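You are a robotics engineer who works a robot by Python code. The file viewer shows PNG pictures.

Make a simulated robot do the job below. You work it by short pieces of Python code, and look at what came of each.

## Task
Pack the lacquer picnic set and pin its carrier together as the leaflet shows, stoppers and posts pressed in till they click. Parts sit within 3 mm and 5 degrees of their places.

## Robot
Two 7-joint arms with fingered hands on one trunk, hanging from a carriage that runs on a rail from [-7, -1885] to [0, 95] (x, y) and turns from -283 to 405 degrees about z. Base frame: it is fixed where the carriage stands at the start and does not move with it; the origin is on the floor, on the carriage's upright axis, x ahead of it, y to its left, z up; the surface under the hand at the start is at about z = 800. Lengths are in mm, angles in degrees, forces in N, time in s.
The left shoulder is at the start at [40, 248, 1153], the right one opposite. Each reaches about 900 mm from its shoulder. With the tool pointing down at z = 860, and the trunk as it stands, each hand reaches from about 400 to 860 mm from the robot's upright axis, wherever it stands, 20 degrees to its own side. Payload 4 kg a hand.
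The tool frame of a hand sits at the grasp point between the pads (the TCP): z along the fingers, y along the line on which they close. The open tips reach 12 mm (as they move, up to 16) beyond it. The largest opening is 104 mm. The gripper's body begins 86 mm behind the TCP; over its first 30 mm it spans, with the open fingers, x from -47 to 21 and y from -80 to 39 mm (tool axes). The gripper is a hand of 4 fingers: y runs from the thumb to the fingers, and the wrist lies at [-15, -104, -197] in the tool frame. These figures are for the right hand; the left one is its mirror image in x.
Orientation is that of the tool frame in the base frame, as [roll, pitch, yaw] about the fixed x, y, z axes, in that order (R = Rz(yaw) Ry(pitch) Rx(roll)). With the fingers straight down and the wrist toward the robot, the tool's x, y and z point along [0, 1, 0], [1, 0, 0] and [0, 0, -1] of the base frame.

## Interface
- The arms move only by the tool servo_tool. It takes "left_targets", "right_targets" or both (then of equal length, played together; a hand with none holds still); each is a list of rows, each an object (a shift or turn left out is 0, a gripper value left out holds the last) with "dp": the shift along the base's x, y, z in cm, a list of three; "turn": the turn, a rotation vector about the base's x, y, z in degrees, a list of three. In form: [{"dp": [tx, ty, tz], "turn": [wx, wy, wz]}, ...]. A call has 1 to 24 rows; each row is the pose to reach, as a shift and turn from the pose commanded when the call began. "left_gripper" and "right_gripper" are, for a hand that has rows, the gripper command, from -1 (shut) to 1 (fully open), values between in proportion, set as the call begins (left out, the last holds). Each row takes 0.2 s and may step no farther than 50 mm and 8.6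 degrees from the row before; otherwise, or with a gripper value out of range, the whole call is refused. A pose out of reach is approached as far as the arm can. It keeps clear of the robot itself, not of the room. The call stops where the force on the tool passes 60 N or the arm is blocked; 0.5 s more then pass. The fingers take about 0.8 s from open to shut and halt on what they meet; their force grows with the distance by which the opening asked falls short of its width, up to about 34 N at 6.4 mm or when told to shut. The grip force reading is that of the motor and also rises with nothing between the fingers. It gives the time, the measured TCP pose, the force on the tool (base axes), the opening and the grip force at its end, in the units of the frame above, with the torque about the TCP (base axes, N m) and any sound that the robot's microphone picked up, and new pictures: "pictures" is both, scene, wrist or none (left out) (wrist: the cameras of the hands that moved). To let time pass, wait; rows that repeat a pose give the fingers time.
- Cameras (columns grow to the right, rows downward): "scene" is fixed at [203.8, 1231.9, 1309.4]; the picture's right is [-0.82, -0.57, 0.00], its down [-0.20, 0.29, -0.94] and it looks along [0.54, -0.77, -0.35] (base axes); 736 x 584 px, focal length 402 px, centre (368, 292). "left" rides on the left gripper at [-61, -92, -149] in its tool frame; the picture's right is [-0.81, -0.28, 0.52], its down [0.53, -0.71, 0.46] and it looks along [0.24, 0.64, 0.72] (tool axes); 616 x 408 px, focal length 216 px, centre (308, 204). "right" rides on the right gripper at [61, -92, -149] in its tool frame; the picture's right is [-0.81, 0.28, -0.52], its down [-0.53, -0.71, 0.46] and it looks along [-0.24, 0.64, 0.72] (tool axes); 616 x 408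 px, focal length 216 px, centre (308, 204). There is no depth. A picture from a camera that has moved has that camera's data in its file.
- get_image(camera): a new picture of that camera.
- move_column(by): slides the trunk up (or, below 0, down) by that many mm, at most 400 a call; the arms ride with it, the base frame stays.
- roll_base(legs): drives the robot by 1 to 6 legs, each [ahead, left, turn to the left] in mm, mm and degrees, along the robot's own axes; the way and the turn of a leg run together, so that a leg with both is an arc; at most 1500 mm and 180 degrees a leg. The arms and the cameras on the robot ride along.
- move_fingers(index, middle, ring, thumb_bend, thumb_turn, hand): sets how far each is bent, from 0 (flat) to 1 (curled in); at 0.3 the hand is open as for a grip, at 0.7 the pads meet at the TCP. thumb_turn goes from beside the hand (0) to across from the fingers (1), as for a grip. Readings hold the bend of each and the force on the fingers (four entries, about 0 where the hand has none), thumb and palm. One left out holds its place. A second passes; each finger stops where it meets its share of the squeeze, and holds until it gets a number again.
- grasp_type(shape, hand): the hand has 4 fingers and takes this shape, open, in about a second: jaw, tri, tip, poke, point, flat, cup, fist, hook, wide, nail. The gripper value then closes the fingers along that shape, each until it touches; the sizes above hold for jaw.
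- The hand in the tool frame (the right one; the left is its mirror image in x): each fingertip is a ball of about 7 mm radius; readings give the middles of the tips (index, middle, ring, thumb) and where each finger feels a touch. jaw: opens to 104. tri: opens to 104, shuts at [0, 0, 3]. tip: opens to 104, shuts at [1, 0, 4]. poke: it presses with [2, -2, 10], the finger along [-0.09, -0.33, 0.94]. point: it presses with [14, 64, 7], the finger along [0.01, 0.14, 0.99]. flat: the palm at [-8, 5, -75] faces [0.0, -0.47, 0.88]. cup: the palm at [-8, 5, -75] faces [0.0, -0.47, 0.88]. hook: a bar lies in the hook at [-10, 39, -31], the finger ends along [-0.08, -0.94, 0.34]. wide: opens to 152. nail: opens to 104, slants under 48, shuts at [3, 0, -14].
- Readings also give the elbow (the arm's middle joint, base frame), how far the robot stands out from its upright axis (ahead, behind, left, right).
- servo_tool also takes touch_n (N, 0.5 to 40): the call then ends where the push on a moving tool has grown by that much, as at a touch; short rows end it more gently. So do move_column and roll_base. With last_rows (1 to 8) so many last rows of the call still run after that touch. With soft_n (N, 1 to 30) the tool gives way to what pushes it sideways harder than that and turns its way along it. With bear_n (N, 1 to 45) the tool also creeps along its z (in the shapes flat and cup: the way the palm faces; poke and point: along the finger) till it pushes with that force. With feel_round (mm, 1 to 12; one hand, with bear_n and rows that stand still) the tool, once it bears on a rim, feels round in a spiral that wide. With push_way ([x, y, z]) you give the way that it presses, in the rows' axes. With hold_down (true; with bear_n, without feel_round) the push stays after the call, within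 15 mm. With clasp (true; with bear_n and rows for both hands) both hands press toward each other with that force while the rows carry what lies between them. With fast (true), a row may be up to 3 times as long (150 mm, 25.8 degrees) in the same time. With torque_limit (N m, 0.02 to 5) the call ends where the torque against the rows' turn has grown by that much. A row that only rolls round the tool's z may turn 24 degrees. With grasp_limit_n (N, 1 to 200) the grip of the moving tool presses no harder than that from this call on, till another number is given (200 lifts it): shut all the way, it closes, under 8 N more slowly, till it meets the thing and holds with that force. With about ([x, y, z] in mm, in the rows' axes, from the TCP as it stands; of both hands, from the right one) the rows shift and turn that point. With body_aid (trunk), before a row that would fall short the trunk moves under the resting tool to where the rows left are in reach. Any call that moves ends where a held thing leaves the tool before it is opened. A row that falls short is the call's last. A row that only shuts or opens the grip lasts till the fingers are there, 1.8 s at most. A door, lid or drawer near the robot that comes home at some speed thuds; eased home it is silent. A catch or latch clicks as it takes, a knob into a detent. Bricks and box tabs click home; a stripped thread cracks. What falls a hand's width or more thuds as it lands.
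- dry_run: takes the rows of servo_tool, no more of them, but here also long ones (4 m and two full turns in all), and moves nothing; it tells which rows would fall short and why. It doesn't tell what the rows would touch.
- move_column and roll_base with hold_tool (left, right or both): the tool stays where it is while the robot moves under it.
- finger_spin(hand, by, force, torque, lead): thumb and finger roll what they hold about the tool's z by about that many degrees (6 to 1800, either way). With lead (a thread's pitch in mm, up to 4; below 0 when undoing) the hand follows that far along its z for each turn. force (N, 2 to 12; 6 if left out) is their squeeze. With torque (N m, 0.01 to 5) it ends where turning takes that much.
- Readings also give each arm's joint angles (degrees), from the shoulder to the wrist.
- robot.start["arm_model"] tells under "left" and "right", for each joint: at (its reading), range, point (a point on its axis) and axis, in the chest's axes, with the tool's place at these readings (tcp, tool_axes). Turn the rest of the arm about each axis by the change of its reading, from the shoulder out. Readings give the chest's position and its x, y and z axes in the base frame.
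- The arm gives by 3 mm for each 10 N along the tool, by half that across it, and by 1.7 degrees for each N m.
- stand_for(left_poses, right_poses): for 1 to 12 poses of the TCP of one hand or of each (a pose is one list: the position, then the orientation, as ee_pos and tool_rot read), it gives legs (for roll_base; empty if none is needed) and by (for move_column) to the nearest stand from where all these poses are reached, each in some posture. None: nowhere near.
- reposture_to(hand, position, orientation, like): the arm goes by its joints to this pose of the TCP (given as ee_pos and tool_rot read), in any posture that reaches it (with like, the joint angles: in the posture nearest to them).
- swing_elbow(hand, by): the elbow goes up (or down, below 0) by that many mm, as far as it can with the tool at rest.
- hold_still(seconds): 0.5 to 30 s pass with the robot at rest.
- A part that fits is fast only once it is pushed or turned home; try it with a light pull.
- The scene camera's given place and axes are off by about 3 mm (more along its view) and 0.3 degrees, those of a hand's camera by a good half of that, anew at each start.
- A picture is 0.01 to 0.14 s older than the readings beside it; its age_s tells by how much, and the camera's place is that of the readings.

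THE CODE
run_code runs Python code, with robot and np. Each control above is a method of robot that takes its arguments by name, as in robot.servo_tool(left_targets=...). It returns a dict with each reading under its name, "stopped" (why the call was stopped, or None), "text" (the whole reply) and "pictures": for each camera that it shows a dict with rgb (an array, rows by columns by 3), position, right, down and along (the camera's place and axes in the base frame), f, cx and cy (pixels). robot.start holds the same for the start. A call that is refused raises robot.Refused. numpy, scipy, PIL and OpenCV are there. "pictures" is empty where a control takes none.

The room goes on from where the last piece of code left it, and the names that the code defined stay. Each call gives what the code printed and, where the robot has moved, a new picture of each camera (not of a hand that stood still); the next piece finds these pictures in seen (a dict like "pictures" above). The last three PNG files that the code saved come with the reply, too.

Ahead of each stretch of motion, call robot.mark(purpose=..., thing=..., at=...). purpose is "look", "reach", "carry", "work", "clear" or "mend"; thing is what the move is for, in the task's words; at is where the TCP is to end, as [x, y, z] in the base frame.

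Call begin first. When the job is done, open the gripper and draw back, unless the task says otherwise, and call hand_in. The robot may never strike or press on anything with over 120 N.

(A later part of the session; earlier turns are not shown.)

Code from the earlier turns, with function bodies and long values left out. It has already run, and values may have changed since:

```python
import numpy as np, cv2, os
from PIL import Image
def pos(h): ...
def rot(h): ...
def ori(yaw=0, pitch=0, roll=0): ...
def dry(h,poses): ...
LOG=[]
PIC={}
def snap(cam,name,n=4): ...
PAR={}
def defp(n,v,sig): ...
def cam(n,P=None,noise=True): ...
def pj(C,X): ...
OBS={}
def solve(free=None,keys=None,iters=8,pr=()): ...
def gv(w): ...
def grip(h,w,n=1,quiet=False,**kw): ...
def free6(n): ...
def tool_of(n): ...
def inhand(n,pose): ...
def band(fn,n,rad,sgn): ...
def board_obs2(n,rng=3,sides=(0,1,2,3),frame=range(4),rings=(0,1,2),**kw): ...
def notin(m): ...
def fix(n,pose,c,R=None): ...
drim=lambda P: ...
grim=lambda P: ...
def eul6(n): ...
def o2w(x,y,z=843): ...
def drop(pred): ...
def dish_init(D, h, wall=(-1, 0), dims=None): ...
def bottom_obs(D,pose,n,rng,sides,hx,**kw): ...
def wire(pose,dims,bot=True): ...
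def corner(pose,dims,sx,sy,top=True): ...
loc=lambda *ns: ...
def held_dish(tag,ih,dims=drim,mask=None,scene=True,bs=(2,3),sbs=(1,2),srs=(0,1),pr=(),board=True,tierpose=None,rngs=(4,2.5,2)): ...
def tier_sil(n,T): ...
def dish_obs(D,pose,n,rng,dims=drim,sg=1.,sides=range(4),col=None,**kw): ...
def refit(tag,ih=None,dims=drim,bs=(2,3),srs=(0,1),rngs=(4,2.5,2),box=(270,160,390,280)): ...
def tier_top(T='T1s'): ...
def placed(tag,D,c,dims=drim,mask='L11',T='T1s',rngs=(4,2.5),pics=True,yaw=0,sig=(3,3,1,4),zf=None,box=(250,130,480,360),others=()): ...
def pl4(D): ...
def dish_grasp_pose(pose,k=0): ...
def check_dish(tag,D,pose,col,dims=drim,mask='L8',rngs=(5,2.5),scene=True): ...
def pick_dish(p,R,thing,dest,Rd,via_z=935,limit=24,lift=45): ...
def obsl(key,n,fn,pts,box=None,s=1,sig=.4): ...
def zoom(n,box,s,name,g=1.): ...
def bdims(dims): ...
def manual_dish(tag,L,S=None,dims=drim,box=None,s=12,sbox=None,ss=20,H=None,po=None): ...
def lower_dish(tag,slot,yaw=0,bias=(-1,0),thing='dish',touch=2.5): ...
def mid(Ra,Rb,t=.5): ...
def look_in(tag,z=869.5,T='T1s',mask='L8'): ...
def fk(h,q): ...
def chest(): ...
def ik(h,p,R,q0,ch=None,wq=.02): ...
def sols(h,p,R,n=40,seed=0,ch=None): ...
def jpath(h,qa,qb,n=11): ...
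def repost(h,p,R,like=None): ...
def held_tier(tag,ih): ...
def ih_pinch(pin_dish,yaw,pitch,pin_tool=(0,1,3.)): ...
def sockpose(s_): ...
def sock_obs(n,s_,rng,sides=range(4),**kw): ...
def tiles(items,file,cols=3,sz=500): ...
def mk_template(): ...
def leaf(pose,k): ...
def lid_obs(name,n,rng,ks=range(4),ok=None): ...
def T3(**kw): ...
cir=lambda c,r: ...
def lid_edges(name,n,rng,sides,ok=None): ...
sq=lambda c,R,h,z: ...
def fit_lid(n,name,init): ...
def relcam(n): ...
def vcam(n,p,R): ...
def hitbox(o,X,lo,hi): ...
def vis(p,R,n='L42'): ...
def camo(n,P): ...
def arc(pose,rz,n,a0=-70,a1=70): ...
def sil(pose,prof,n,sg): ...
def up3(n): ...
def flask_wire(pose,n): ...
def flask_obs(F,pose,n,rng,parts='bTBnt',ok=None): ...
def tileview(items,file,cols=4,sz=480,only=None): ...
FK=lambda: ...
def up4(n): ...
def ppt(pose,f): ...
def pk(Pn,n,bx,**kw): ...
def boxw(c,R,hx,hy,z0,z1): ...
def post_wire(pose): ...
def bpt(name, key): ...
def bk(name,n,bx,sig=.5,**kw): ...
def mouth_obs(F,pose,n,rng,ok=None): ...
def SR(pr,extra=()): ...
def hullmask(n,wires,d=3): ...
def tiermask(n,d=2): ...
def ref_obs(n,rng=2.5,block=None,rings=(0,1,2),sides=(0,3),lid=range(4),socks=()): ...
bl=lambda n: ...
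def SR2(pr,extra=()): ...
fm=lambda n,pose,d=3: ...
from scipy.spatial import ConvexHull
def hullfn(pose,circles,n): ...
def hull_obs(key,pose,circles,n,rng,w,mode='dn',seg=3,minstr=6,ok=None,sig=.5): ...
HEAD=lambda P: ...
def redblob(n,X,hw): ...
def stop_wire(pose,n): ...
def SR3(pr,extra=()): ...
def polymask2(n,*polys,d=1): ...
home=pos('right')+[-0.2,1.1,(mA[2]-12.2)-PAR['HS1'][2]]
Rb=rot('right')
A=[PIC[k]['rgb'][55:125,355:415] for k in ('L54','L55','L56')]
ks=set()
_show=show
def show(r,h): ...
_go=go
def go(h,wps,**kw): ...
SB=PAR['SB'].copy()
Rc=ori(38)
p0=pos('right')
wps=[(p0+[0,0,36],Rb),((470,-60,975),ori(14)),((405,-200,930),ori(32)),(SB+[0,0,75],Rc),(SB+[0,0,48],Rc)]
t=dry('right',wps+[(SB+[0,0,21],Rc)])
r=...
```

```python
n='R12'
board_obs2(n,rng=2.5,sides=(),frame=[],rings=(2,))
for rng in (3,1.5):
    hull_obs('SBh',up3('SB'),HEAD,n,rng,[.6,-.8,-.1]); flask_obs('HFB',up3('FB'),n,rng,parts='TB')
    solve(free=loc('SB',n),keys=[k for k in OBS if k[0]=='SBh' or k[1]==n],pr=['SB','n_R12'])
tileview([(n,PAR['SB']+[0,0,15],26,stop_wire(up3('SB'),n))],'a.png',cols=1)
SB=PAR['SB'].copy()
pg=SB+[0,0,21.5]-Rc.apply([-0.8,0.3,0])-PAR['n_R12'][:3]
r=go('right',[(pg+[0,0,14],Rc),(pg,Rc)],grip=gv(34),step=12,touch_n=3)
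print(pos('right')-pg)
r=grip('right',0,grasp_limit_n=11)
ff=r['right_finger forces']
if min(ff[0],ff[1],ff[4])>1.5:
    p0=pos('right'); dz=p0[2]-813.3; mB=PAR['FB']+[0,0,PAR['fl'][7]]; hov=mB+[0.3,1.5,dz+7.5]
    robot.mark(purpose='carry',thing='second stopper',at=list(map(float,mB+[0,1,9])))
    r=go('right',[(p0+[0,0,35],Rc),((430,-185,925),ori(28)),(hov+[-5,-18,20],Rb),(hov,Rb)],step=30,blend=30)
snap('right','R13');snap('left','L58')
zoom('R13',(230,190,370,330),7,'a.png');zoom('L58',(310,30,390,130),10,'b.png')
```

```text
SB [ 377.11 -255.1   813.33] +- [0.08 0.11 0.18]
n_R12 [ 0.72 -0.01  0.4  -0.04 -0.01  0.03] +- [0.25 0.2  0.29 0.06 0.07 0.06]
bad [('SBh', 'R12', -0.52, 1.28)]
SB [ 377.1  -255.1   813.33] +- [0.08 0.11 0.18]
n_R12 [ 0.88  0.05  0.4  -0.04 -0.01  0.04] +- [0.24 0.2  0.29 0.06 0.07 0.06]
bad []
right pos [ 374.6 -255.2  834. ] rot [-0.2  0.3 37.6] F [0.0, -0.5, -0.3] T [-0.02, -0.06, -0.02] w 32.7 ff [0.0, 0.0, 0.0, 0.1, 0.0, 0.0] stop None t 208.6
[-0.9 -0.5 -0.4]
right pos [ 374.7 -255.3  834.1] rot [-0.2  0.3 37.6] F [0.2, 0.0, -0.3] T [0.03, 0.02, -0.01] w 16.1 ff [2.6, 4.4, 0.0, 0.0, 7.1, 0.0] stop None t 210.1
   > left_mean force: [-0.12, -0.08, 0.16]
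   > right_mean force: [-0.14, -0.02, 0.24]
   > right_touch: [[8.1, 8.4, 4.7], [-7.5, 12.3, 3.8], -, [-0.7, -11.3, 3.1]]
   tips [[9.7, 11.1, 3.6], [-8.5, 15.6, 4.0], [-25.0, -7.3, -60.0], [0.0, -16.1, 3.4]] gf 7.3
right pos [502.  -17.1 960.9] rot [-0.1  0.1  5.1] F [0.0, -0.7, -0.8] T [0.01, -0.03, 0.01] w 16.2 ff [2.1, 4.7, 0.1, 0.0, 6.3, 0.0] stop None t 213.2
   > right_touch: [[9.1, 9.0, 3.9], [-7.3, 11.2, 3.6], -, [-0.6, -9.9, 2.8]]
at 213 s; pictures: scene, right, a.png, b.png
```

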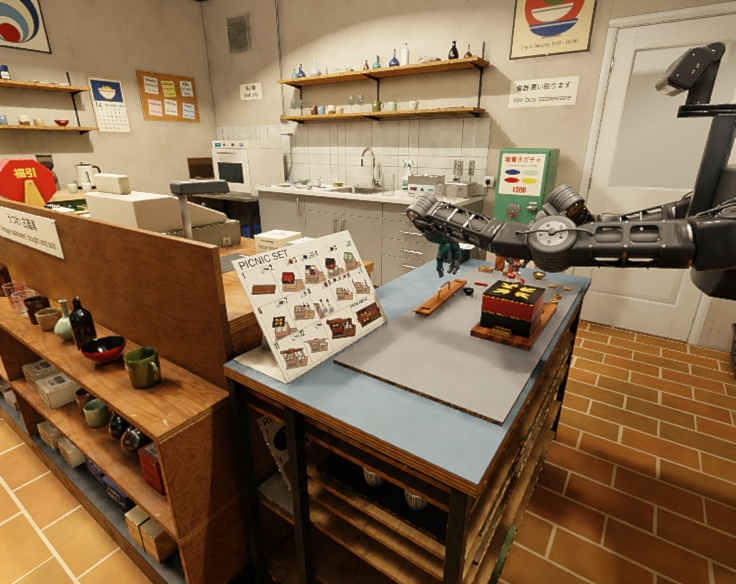

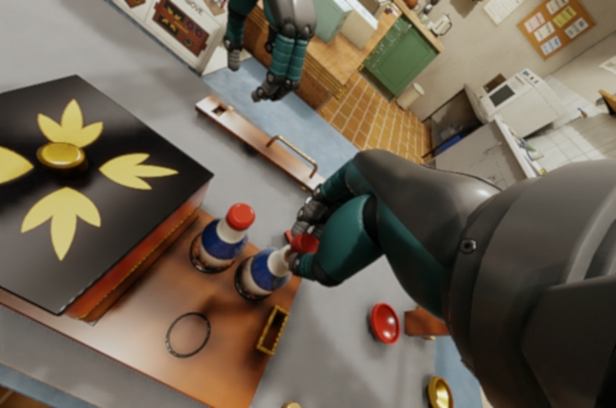

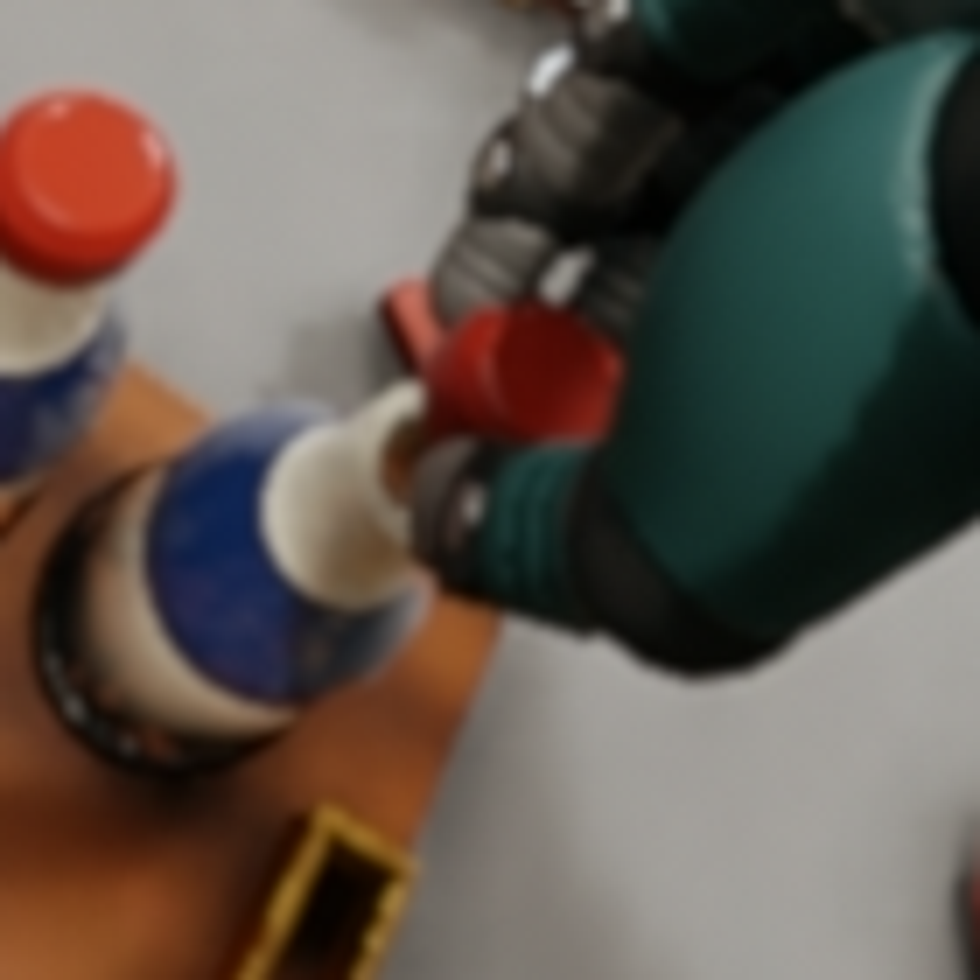

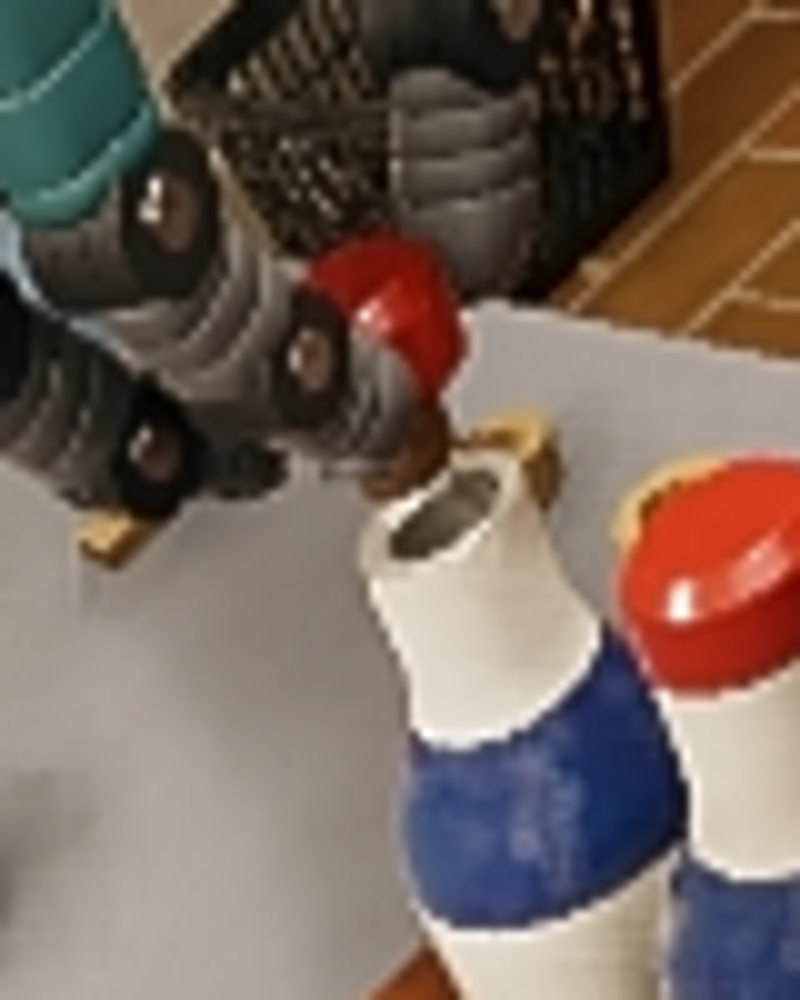

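```python
polymask2('R13',[(616,150),(560,158),(500,195),(380,148),(355,155),(300,205),(284,226),(288,243),(296,235),(306,230),(319,237),(318,252),(292,252),(286,268),(296,280),(330,290),(345,282),(385,260),(410,300),(446,325),(490,408),(616,408)],d=0)
polymask2('L58',[(280,0),(330,0),(332,48),(342,58),(349,65),(353,69),(351,76),(340,80),(300,84)],d=0); PIC['L58']['mask']|=PIC['L44']['mask']
ref_obs('R13',3,block=fm('R13',up3('FA'))|fm('R13',up3('FB')),sides=(),rings=(2,))
ref_obs('L58',2,block=fm('L58',up3('FA'))|fm('L58',up3('FB')),sides=(),rings=(0,1))
flask_obs('HFB',up3('FB'),'R13',2,parts='TB'); flask_obs('HFB',up3('FB'),'L58',2,parts='TB',ok=notin(fm('L58',up3('FA'),2)))
solve(free=loc('R13','L58'),keys=[k for k in OBS if k[1] in('R13','L58')],pr=['n_R13','n_L58'])
tp,tR=tool_of('R13')
defp('HS2',np.r_[tp+tR.apply([-1.8,0.8,20.8]),0,0,0],[1.5,1.5,1.5,4,4,.0001]); hs2=free6('HS2')
for rng in (3,1.5):
    for n in ('R13','L58'): hull_obs('HS2h',hs2,HEAD,n,rng,[.6,-.8,-.1],minstr=4)
    solve(free=loc('HS2'),keys=[k for k in OBS if k[0][:3]=='HS2'],pr=['HS2'])
print(inhand('R13',hs2)[0], mB)
tileview([(n,PAR['HS2'][:3]+[0,0,8],30,stop_wire(hs2,n)+flask_wire(up3('FB'),n)) for n in ('R13','L58')],'a.png',cols=2,sz=800,only='HS')
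```

```text
n_R13 [ 0.42 -0.72 -0.24  0.01  0.1  -0.01] +- [0.12 0.11 0.15 0.05 0.06 0.03]
n_L58 [-0.05  1.1  -0.88  0.11 -0.05 -0.04] +- [0.27 0.23 0.33 0.06 0.07 0.05]
bad [('LIDsleaf1', 'L58', -0.33, 1.34)]
HS2 [503.59 -20.61 940.91  -3.72  -0.48   0.  ] +- [0.68 0.7  0.25 2.39 2.48 0.  ]
bad []
HS2 [504.13 -20.18 940.91  -1.46  -2.84   0.  ] +- [0.67 0.71 0.24 2.56 2.44 0.  ]
bad []
[-2.5  1.6 19.7] [502.  -20.2 933.7]
at 213 s; pictures: a.png
```

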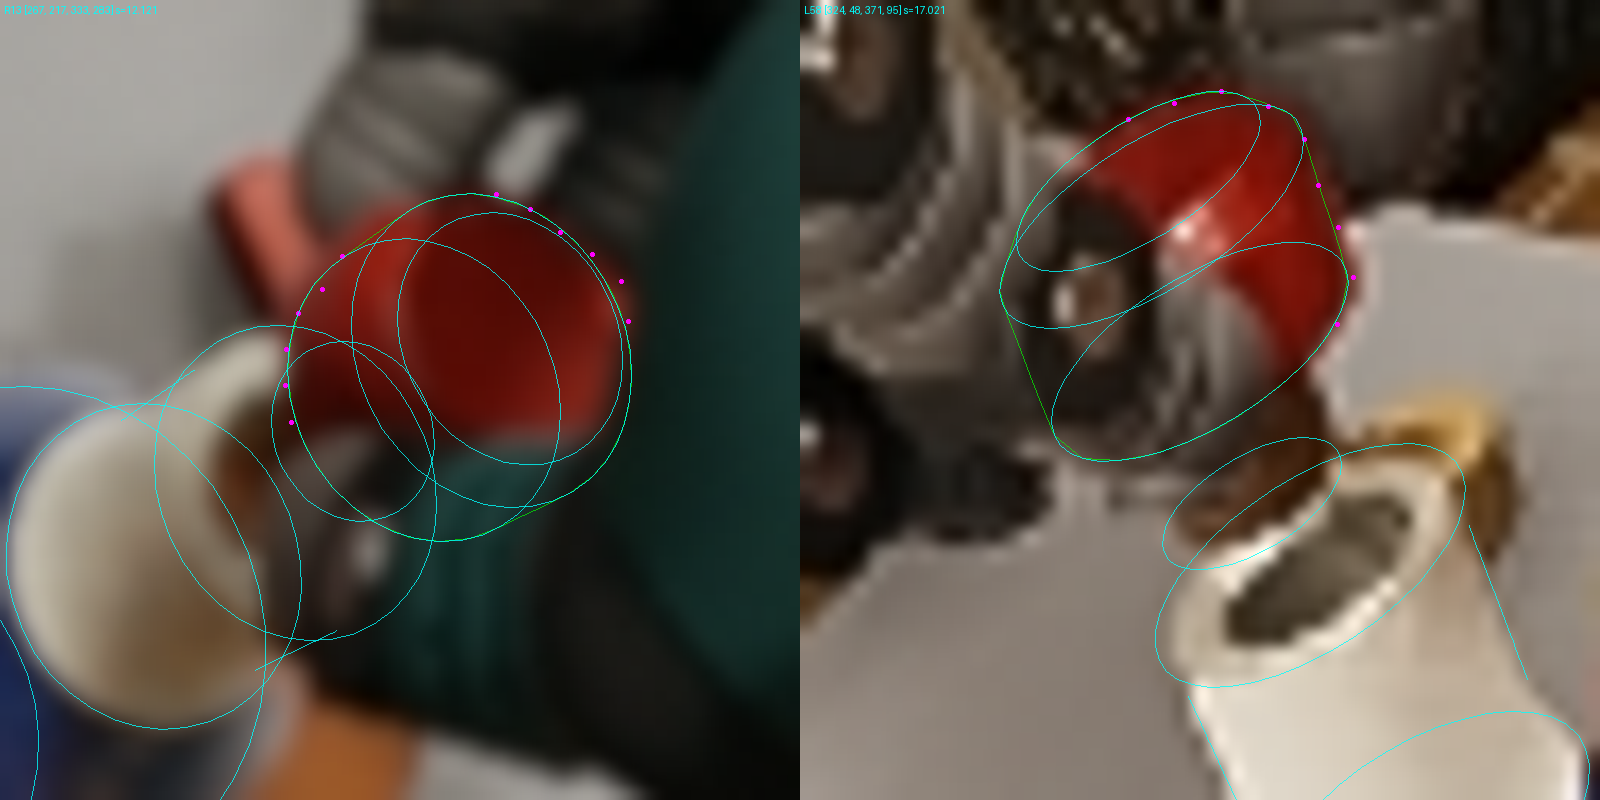

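```python
home=pos('right')+[-1.8,-0.3,(mB[2]-12.2)-PAR['HS2'][2]]; Rb=rot('right')
robot.mark(purpose='work',thing='second stopper',at=list(map(float,home)))
r=go('right',[(home+[0,0,15],Rb),(home+[0,0,-1.5],Rb)],step=3.5,touch_n=6)
print(pos('right')-home)
snap('left','L59'); zoom('L59',(310,30,390,130),10,'b.png')
```

```text
right pos [501.3 -19.9 941.5] rot [-0.1 -0.   5.1] F [0.1, -0.4, 2.2] T [0.03, -0.03, -0.03] w 15.5 ff [2.0, 6.0, 0.0, 0.0, 7.1, 0.1] stop None t 215.1
   > right_touch: [[6.8, 9.4, 3.8], [-7.5, 12.1, 4.2], -, [-0.7, -9.8, 3.4]]
[ 1.1 -2.5 -0. ]
at 215 s; pictures: scene, right, b.png
```

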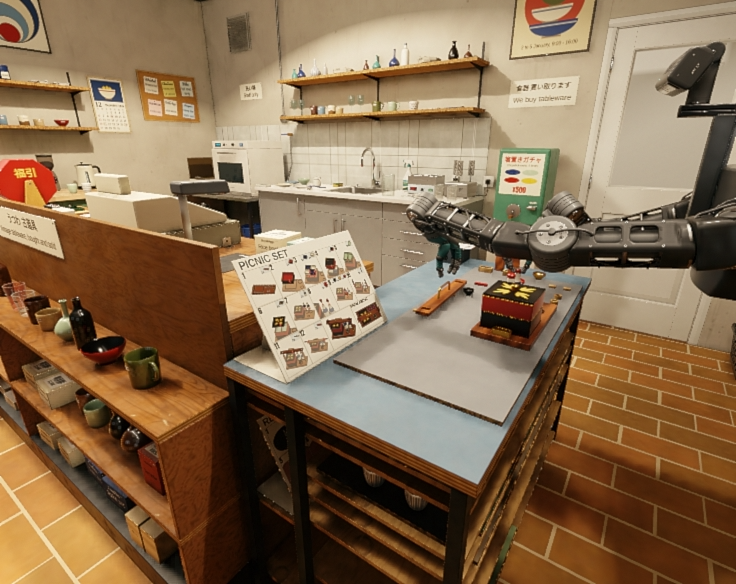

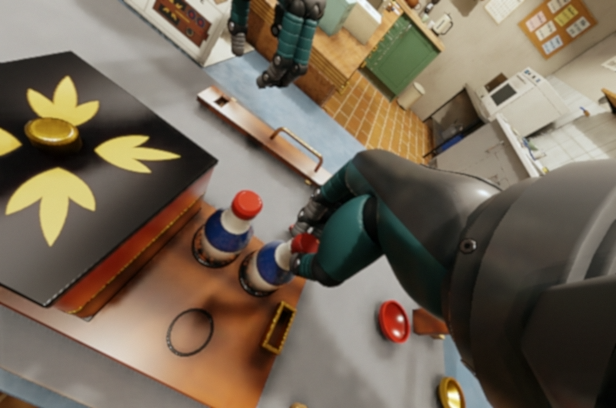

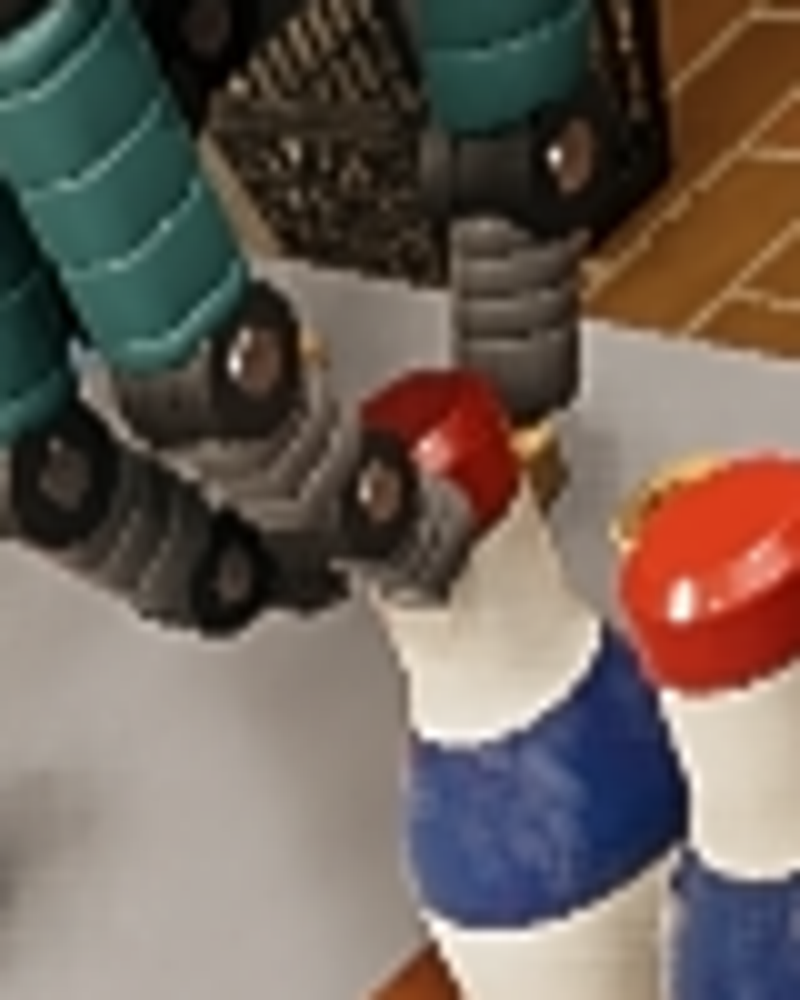

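```python
p0=pos('right')
r=go('right',[(p0+[0,0.8,-4],Rb)],step=1.5,touch_n=7,ease=False)
print(pos('right')-home)
```

```text
right pos [500.4 -18.6 940.4] rot [ 0.  -0.1  5.1] F [-1.1, -1.4, 7.9] T [-0.02, -0.02, 0.01] w 15.4 ff [3.0, 8.2, 0.1, 0.0, 10.8, 0.1] stop None t 216.0
   > right_touch: [[6.6, 9.1, 4.1], [-7.0, 10.5, 2.6], -, [-0.9, -11.5, 2.0]]
   >>> HEARD snap
[ 0.2 -1.2 -1.1]
at 216 s; pictures: scene
```

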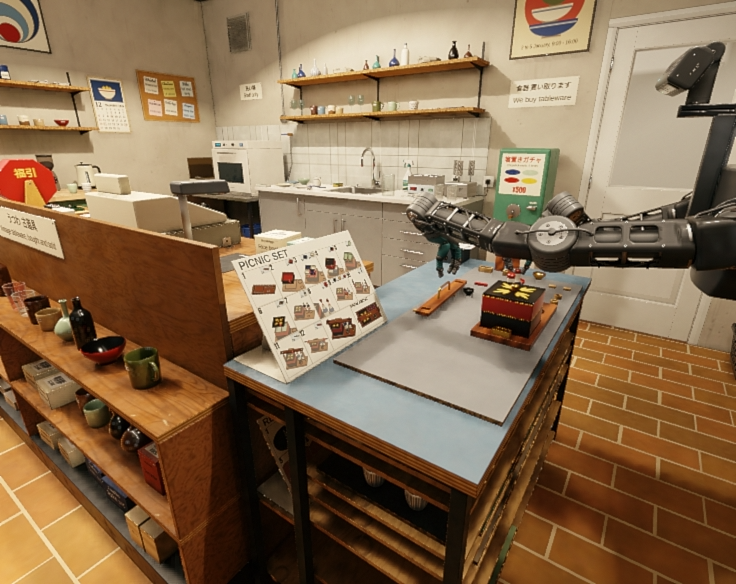

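```python
tiles([(n,(560,-255,826),42) for n in ['L37','L38','L49','R1','R13']]+[(n,(510,-385,826),42) for n in ['L37','L49','R9','R12','R13']]+[(n,(665,-50,824),42) for n in ['L37','L38','R1','R10','R2']],'a.png',cols=5,sz=380)
```

```text
L37 [299, 30, 340, 71] 9.268292682926829
L38 [290, 16, 333, 59] 8.837209302325581
L49 [278, 102, 312, 136] 11.176470588235293
R1 [234, 320, 285, 371] 7.450980392156863
R13 [361, 298, 410, 347] 7.755102040816326
L37 [311, -3, 347, 33] 10.555555555555555
L49 [275, 78, 304, 107] 13.10344827586207
R9 [382, 306, 452, 376] 5.428571428571429
R12 [382, 277, 449, 344] 5.6716417910447765
R13 [412, 367, 462, 417] 7.6
L37 [261, 115, 311, 165] 7.6
L38 [248, 102, 301, 155] 7.169811320754717
R1 [157, 207, 206, 256] 7.755102040816326
R10 [292, 69, 344, 121] 7.3076923076923075
R2 [-88, 297, 44, 429] 2.878787878787879
at 216 s; pictures: a.png
```

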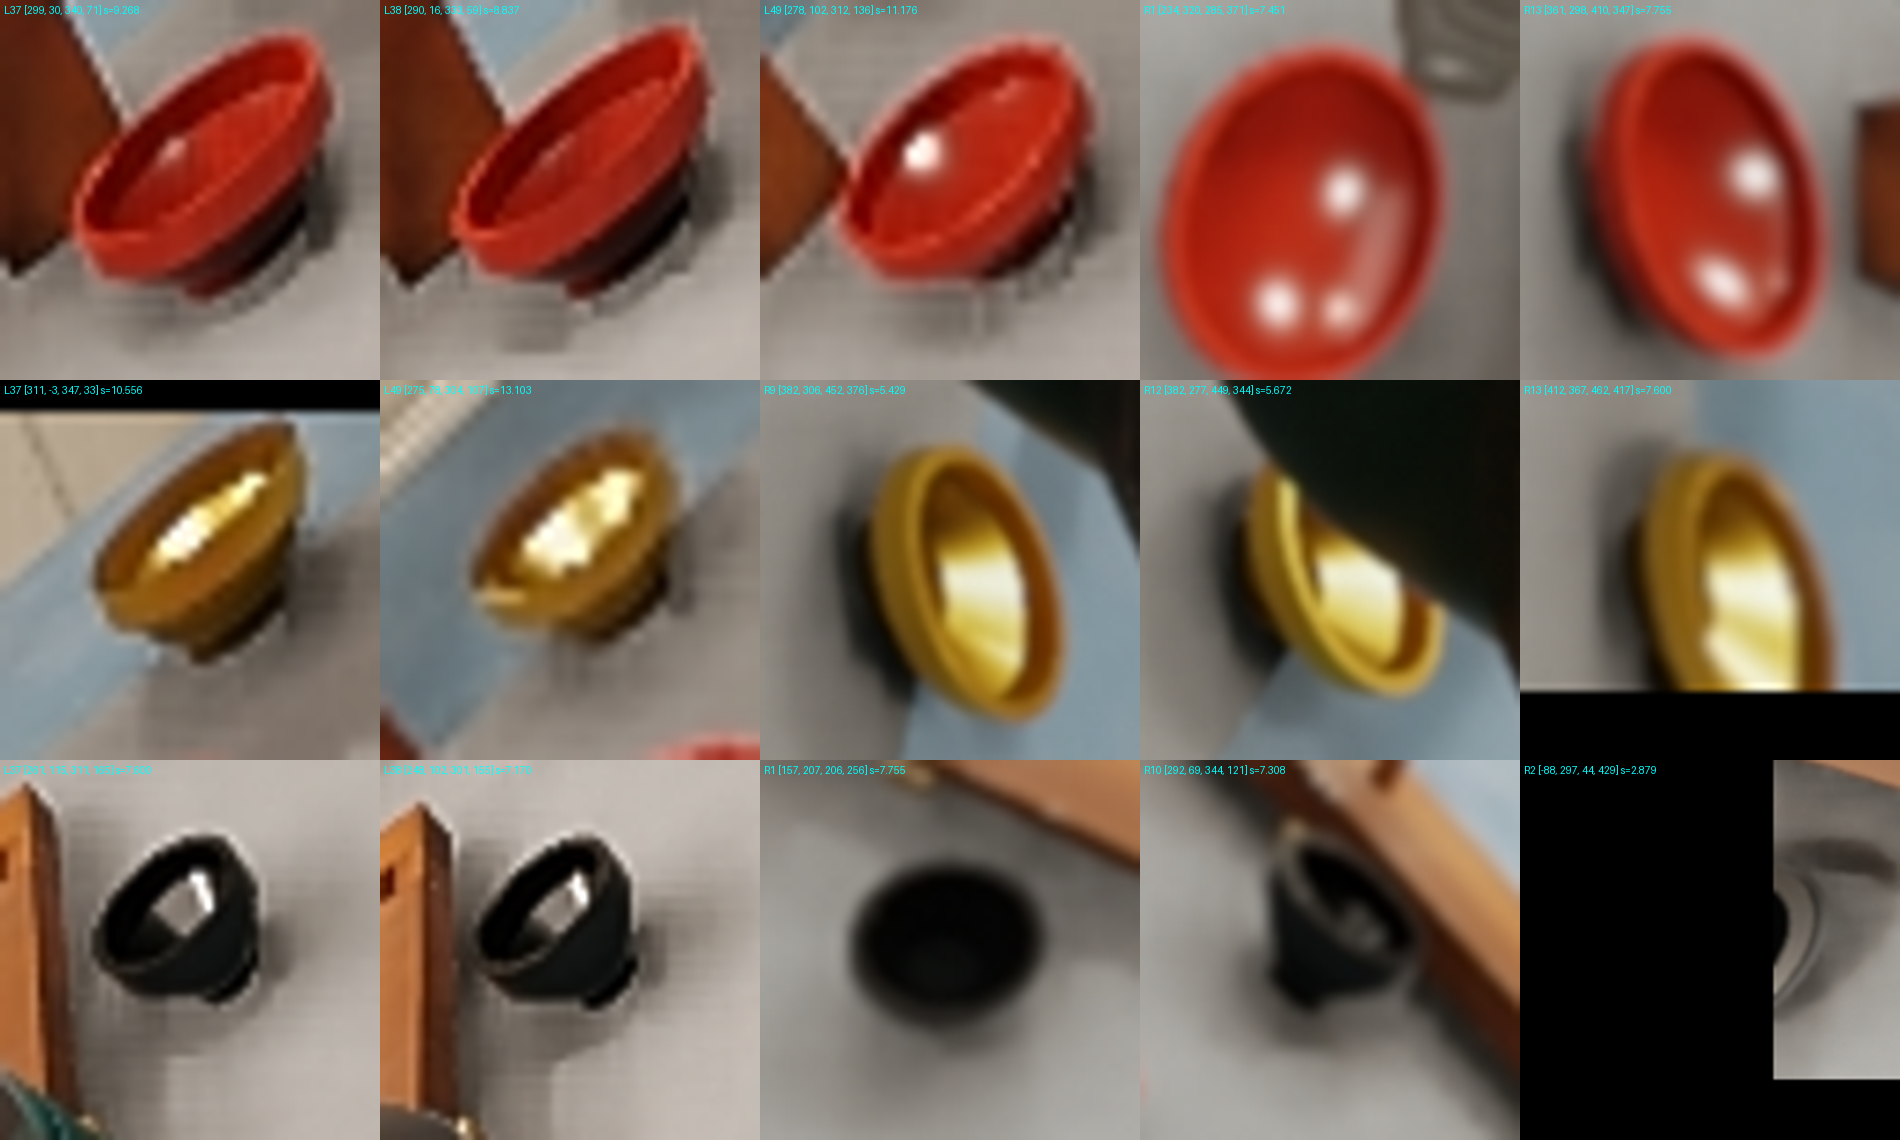

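```python
CUP={'CR':((555,-257),[32,24,16,16],[.6,-.8,-.1],'dn',['L37','L38','L49','R1','R13','L43','R8']),'CG':((508,-385),[26,24,16,12],[.5,.3,-.8],'dn',['L37','L49','R9','R13','L43','R8','L20']),'CB':((665,-52),[20,22,15,8],[.33,.33,.33],'up',['L37','L38','R1'])}
def cupc(C,foot=False):
    def f(P):
        r,h,hb,rf=P[C+'d']; return [(r-.6,h),(r,h-1),(r,hb)]+([(rf,0)] if foot else [])
    return f
def cup_wire(C,pose,n):
    t=np.linspace(0,1,60); return [arc(pose,lambda P,r=r,z=z:(r,z),n,-180,180)(PAR,t) for r,z in cupc(C,True)(PAR)]
def cup_obs(C,name,pose,n,rng,ok=None):
    def ok2(uv,X):
        c,R=pose(PAR); r,h,hb,rf=PAR[C+'d']; Cn=cam(n)
        cone=pj(Cn,np.vstack([arc(pose,lambda P,r=r_,z=z_:(r,z),n,-180,180)(PAR,np.linspace(0,1,40)) for r_,z_ in [(rf+1,0),(r*.8,hb-2.5)]]))
        H=ConvexHull(cone).equations; ins=(uv@H[:,:2].T+H[:,2]).max(1)<1.0
        return ~ins&(ok(uv,X) if ok else True)
    hull_obs(name+'h',pose,cupc(C),n,rng,CUP[C][2],mode=CUP[C][3],seg=4,minstr=5,ok=ok2)
for C,(xy,d,w,mode,V) in CUP.items():
    defp(C,[*xy,813.3],[8,8,.3]); defp(C+'d',d,[4,5,5,3])
    for rng in (5,4,2.5,1.5):
        for n in V: cup_obs(C,C,up3(C),n,rng)
        solve(free=loc(C,C+'d'),keys=[k for k in OBS if k[0]==C+'h'],pr=[C,C+'d'] if rng<2 else [])
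tileview([(n,PAR[C]+[0,0,12],42,cup_wire(C,up3(C),n)) for C in CUP for n in (CUP[C][4]+['R10','R9'])[:5]],'a.png',cols=5,sz=380,only='C')
```

```text
bad []
bad []
bad []
CR [ 555.71 -248.4   813.3 ] +- [0.15 0.23 0.3 ]
CRd [29.71 23.86 17.16 16.  ] +- [0.14 0.38 0.58 3.  ]
bad []
bad [('CGh', 'L37', -0.49, 0.81), ('CGh', 'L20', -1.76, 2.04)]
bad [('CGh', 'L20', -1.77, 2.05)]
bad [('CGh', 'L20', -0.94, 1.31)]
CG [ 505.56 -380.71  813.32] +- [0.24 0.41 0.3 ]
CGd [23.81 25.71 19.3  12.  ] +- [0.17 0.44 0.73 3.  ]
bad []
bad []
bad []
bad []
CB [662.7  -50.   813.31] +- [0.22 0.25 0.3 ]
CBd [17.72 24.13 15.44  8.  ] +- [0.22 0.46 1.03 3.  ]
bad []
at 216 s; pictures: a.png
```

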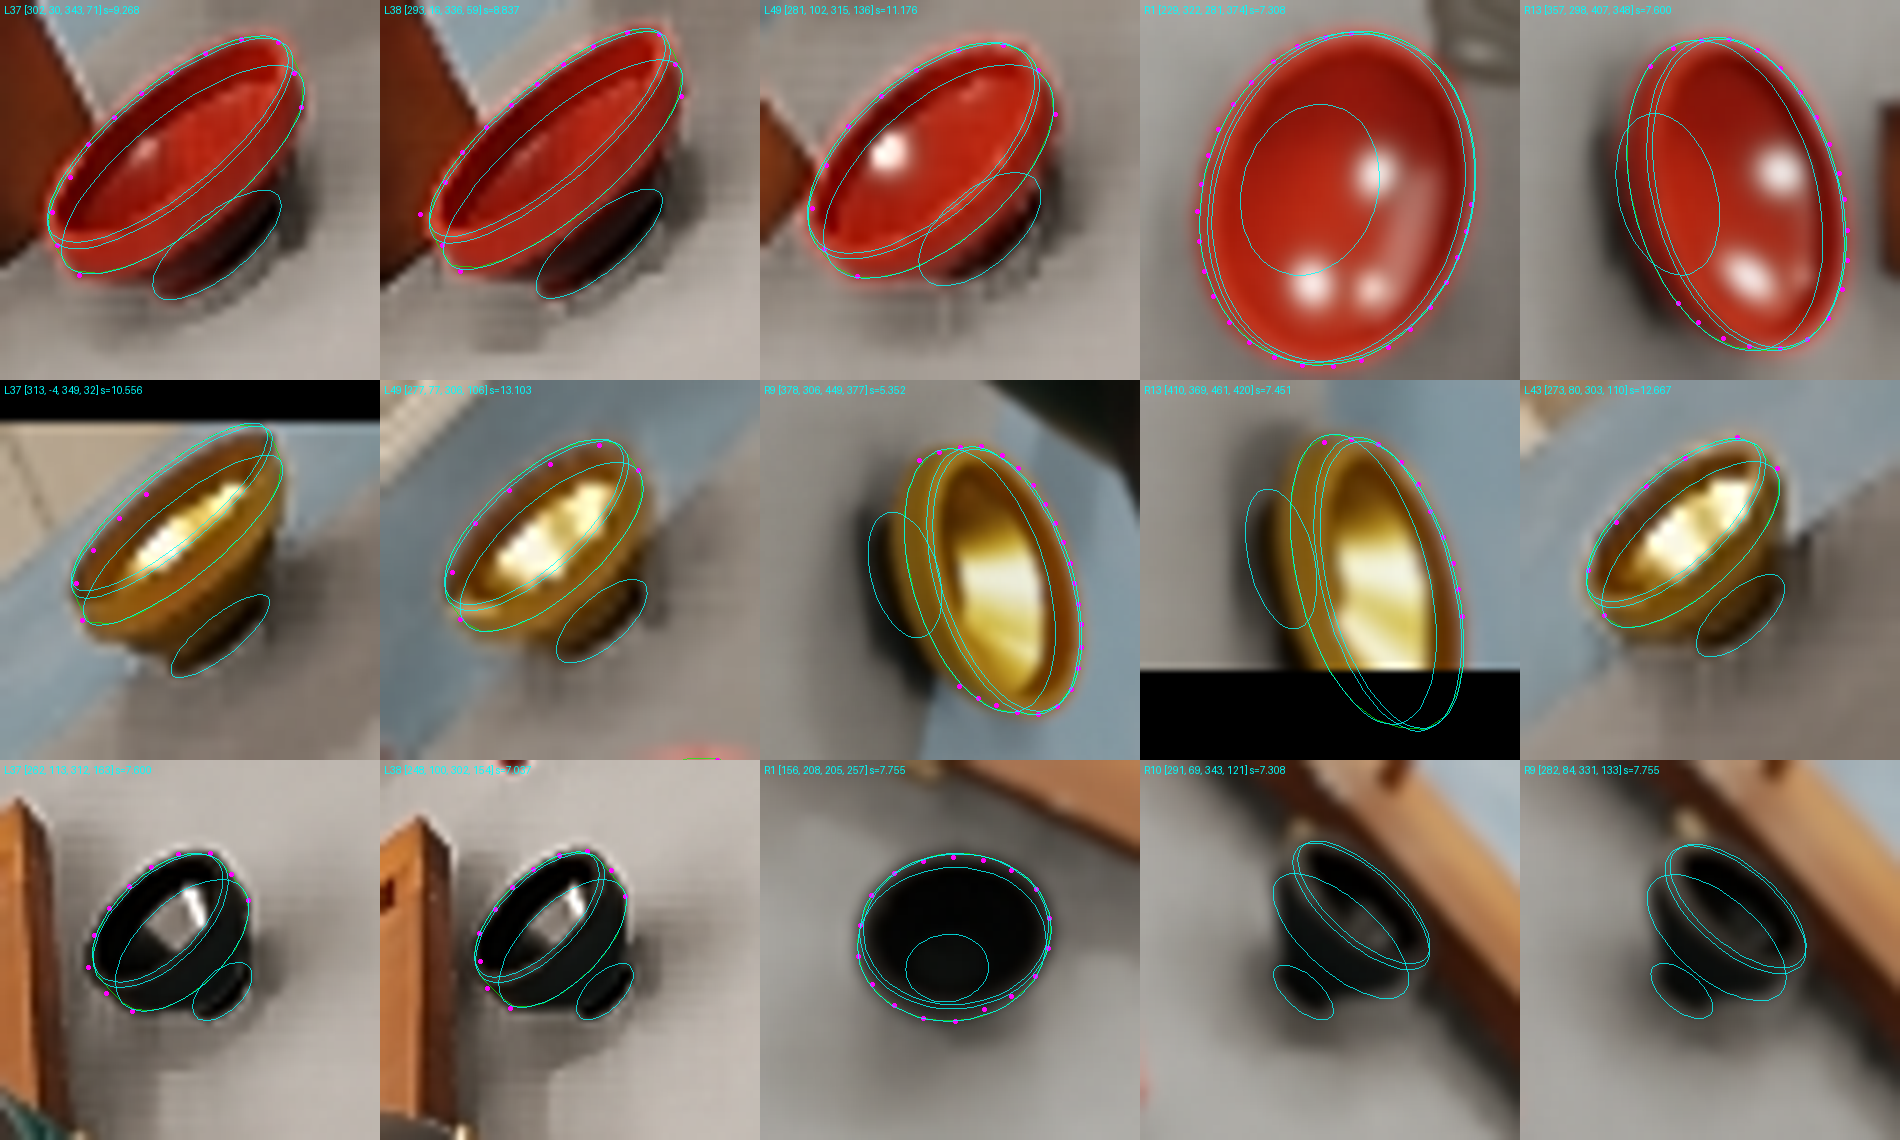

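```python
CRp=PAR['CR'].copy(); Rr=ori(15,0,-5)
p0=pos('right')
wps=[(p0+[0,0,30],Rb),((528,-120,965),ori(10)),(CRp+[0,4,90],Rr),(CRp+[0,0,52],Rr)]
ringC=np.array([420.3,10.2,833.3])
t=dry('right',wps+[(CRp+[0,0,24],Rr),(CRp+[0,0,60],Rr),((440,-90,900),ori(60,0,-5)),(ringC+[0,0,24],ori(68,0,-5))]); print(t)
if t.startswith('every'):
    robot.mark(purpose='clear',thing='second stopper',at=list(map(float,p0+[0,0,30])))
    r=grip('right',38)
    robot.mark(purpose='reach',thing='red cup',at=list(map(float,CRp+[0,0,24])))
    r=go('right',wps,grip=gv(74),step=30,blend=25)
    snap('right','R14');snap('left','L60'); PIC['L60']['mask']=PIC['L44']['mask']
    print(r['right_elbow'],r['right_joint angles'],r['right_fingertips'])
    zoom('R14',(0,0,616,408),2.5,'a.png');zoom('L60',(200,0,440,180),6,'b.png')
```

```text
every row is in reach
right fingertips at the last pose, as now bent (base frame): [[417.0, 23.0, 849.0], [434.0, 21.0, 851.0], [437.0, 0.0, 921.0], [415.0, -5.0, 852.0]]
right pos [501.6 -18.9 941.5] rot [-0.1  0.2  5.1] F [-0.6, -0.5, 0.3] T [-0.02, 0.03, 0.01] w 39.0 ff [0.0, 0.1, 0.0, 0.0, 0.0, 0.0] stop None t 218.1
   > left_mean force: [0.02, -0.01, 0.01]
   > right_mean force: [-0.12, -0.02, 0.1]
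   tips [[8.7, 27.0, 3.5], [-8.1, 25.8, 4.4], [-24.8, -7.0, -56.3], [0.0, -26.8, 2.7]] gf 0.2
right pos [ 555.  -247.8  860.8] rot [-4.8 -0.5 15.3] F [-0.3, 0.5, 0.8] T [0.01, 0.01, 0.02] w 72.1 ff [0.0, 0.1, 0.0, 0.0, 0.1, 0.0] stop None t 220.9
[194.6, -507.9, 1027.0] [45.1, 57.3, -51.8, 113.2, 45.1, -67.9, 33.0] [[8.4, 44.3, 4.5], [-7.8, 44.5, 3.5], [-24.8, -7.0, -56.3], [-1.0, -44.7, 2.7]]
at 221 s; pictures: scene, right, a.png, b.png
```

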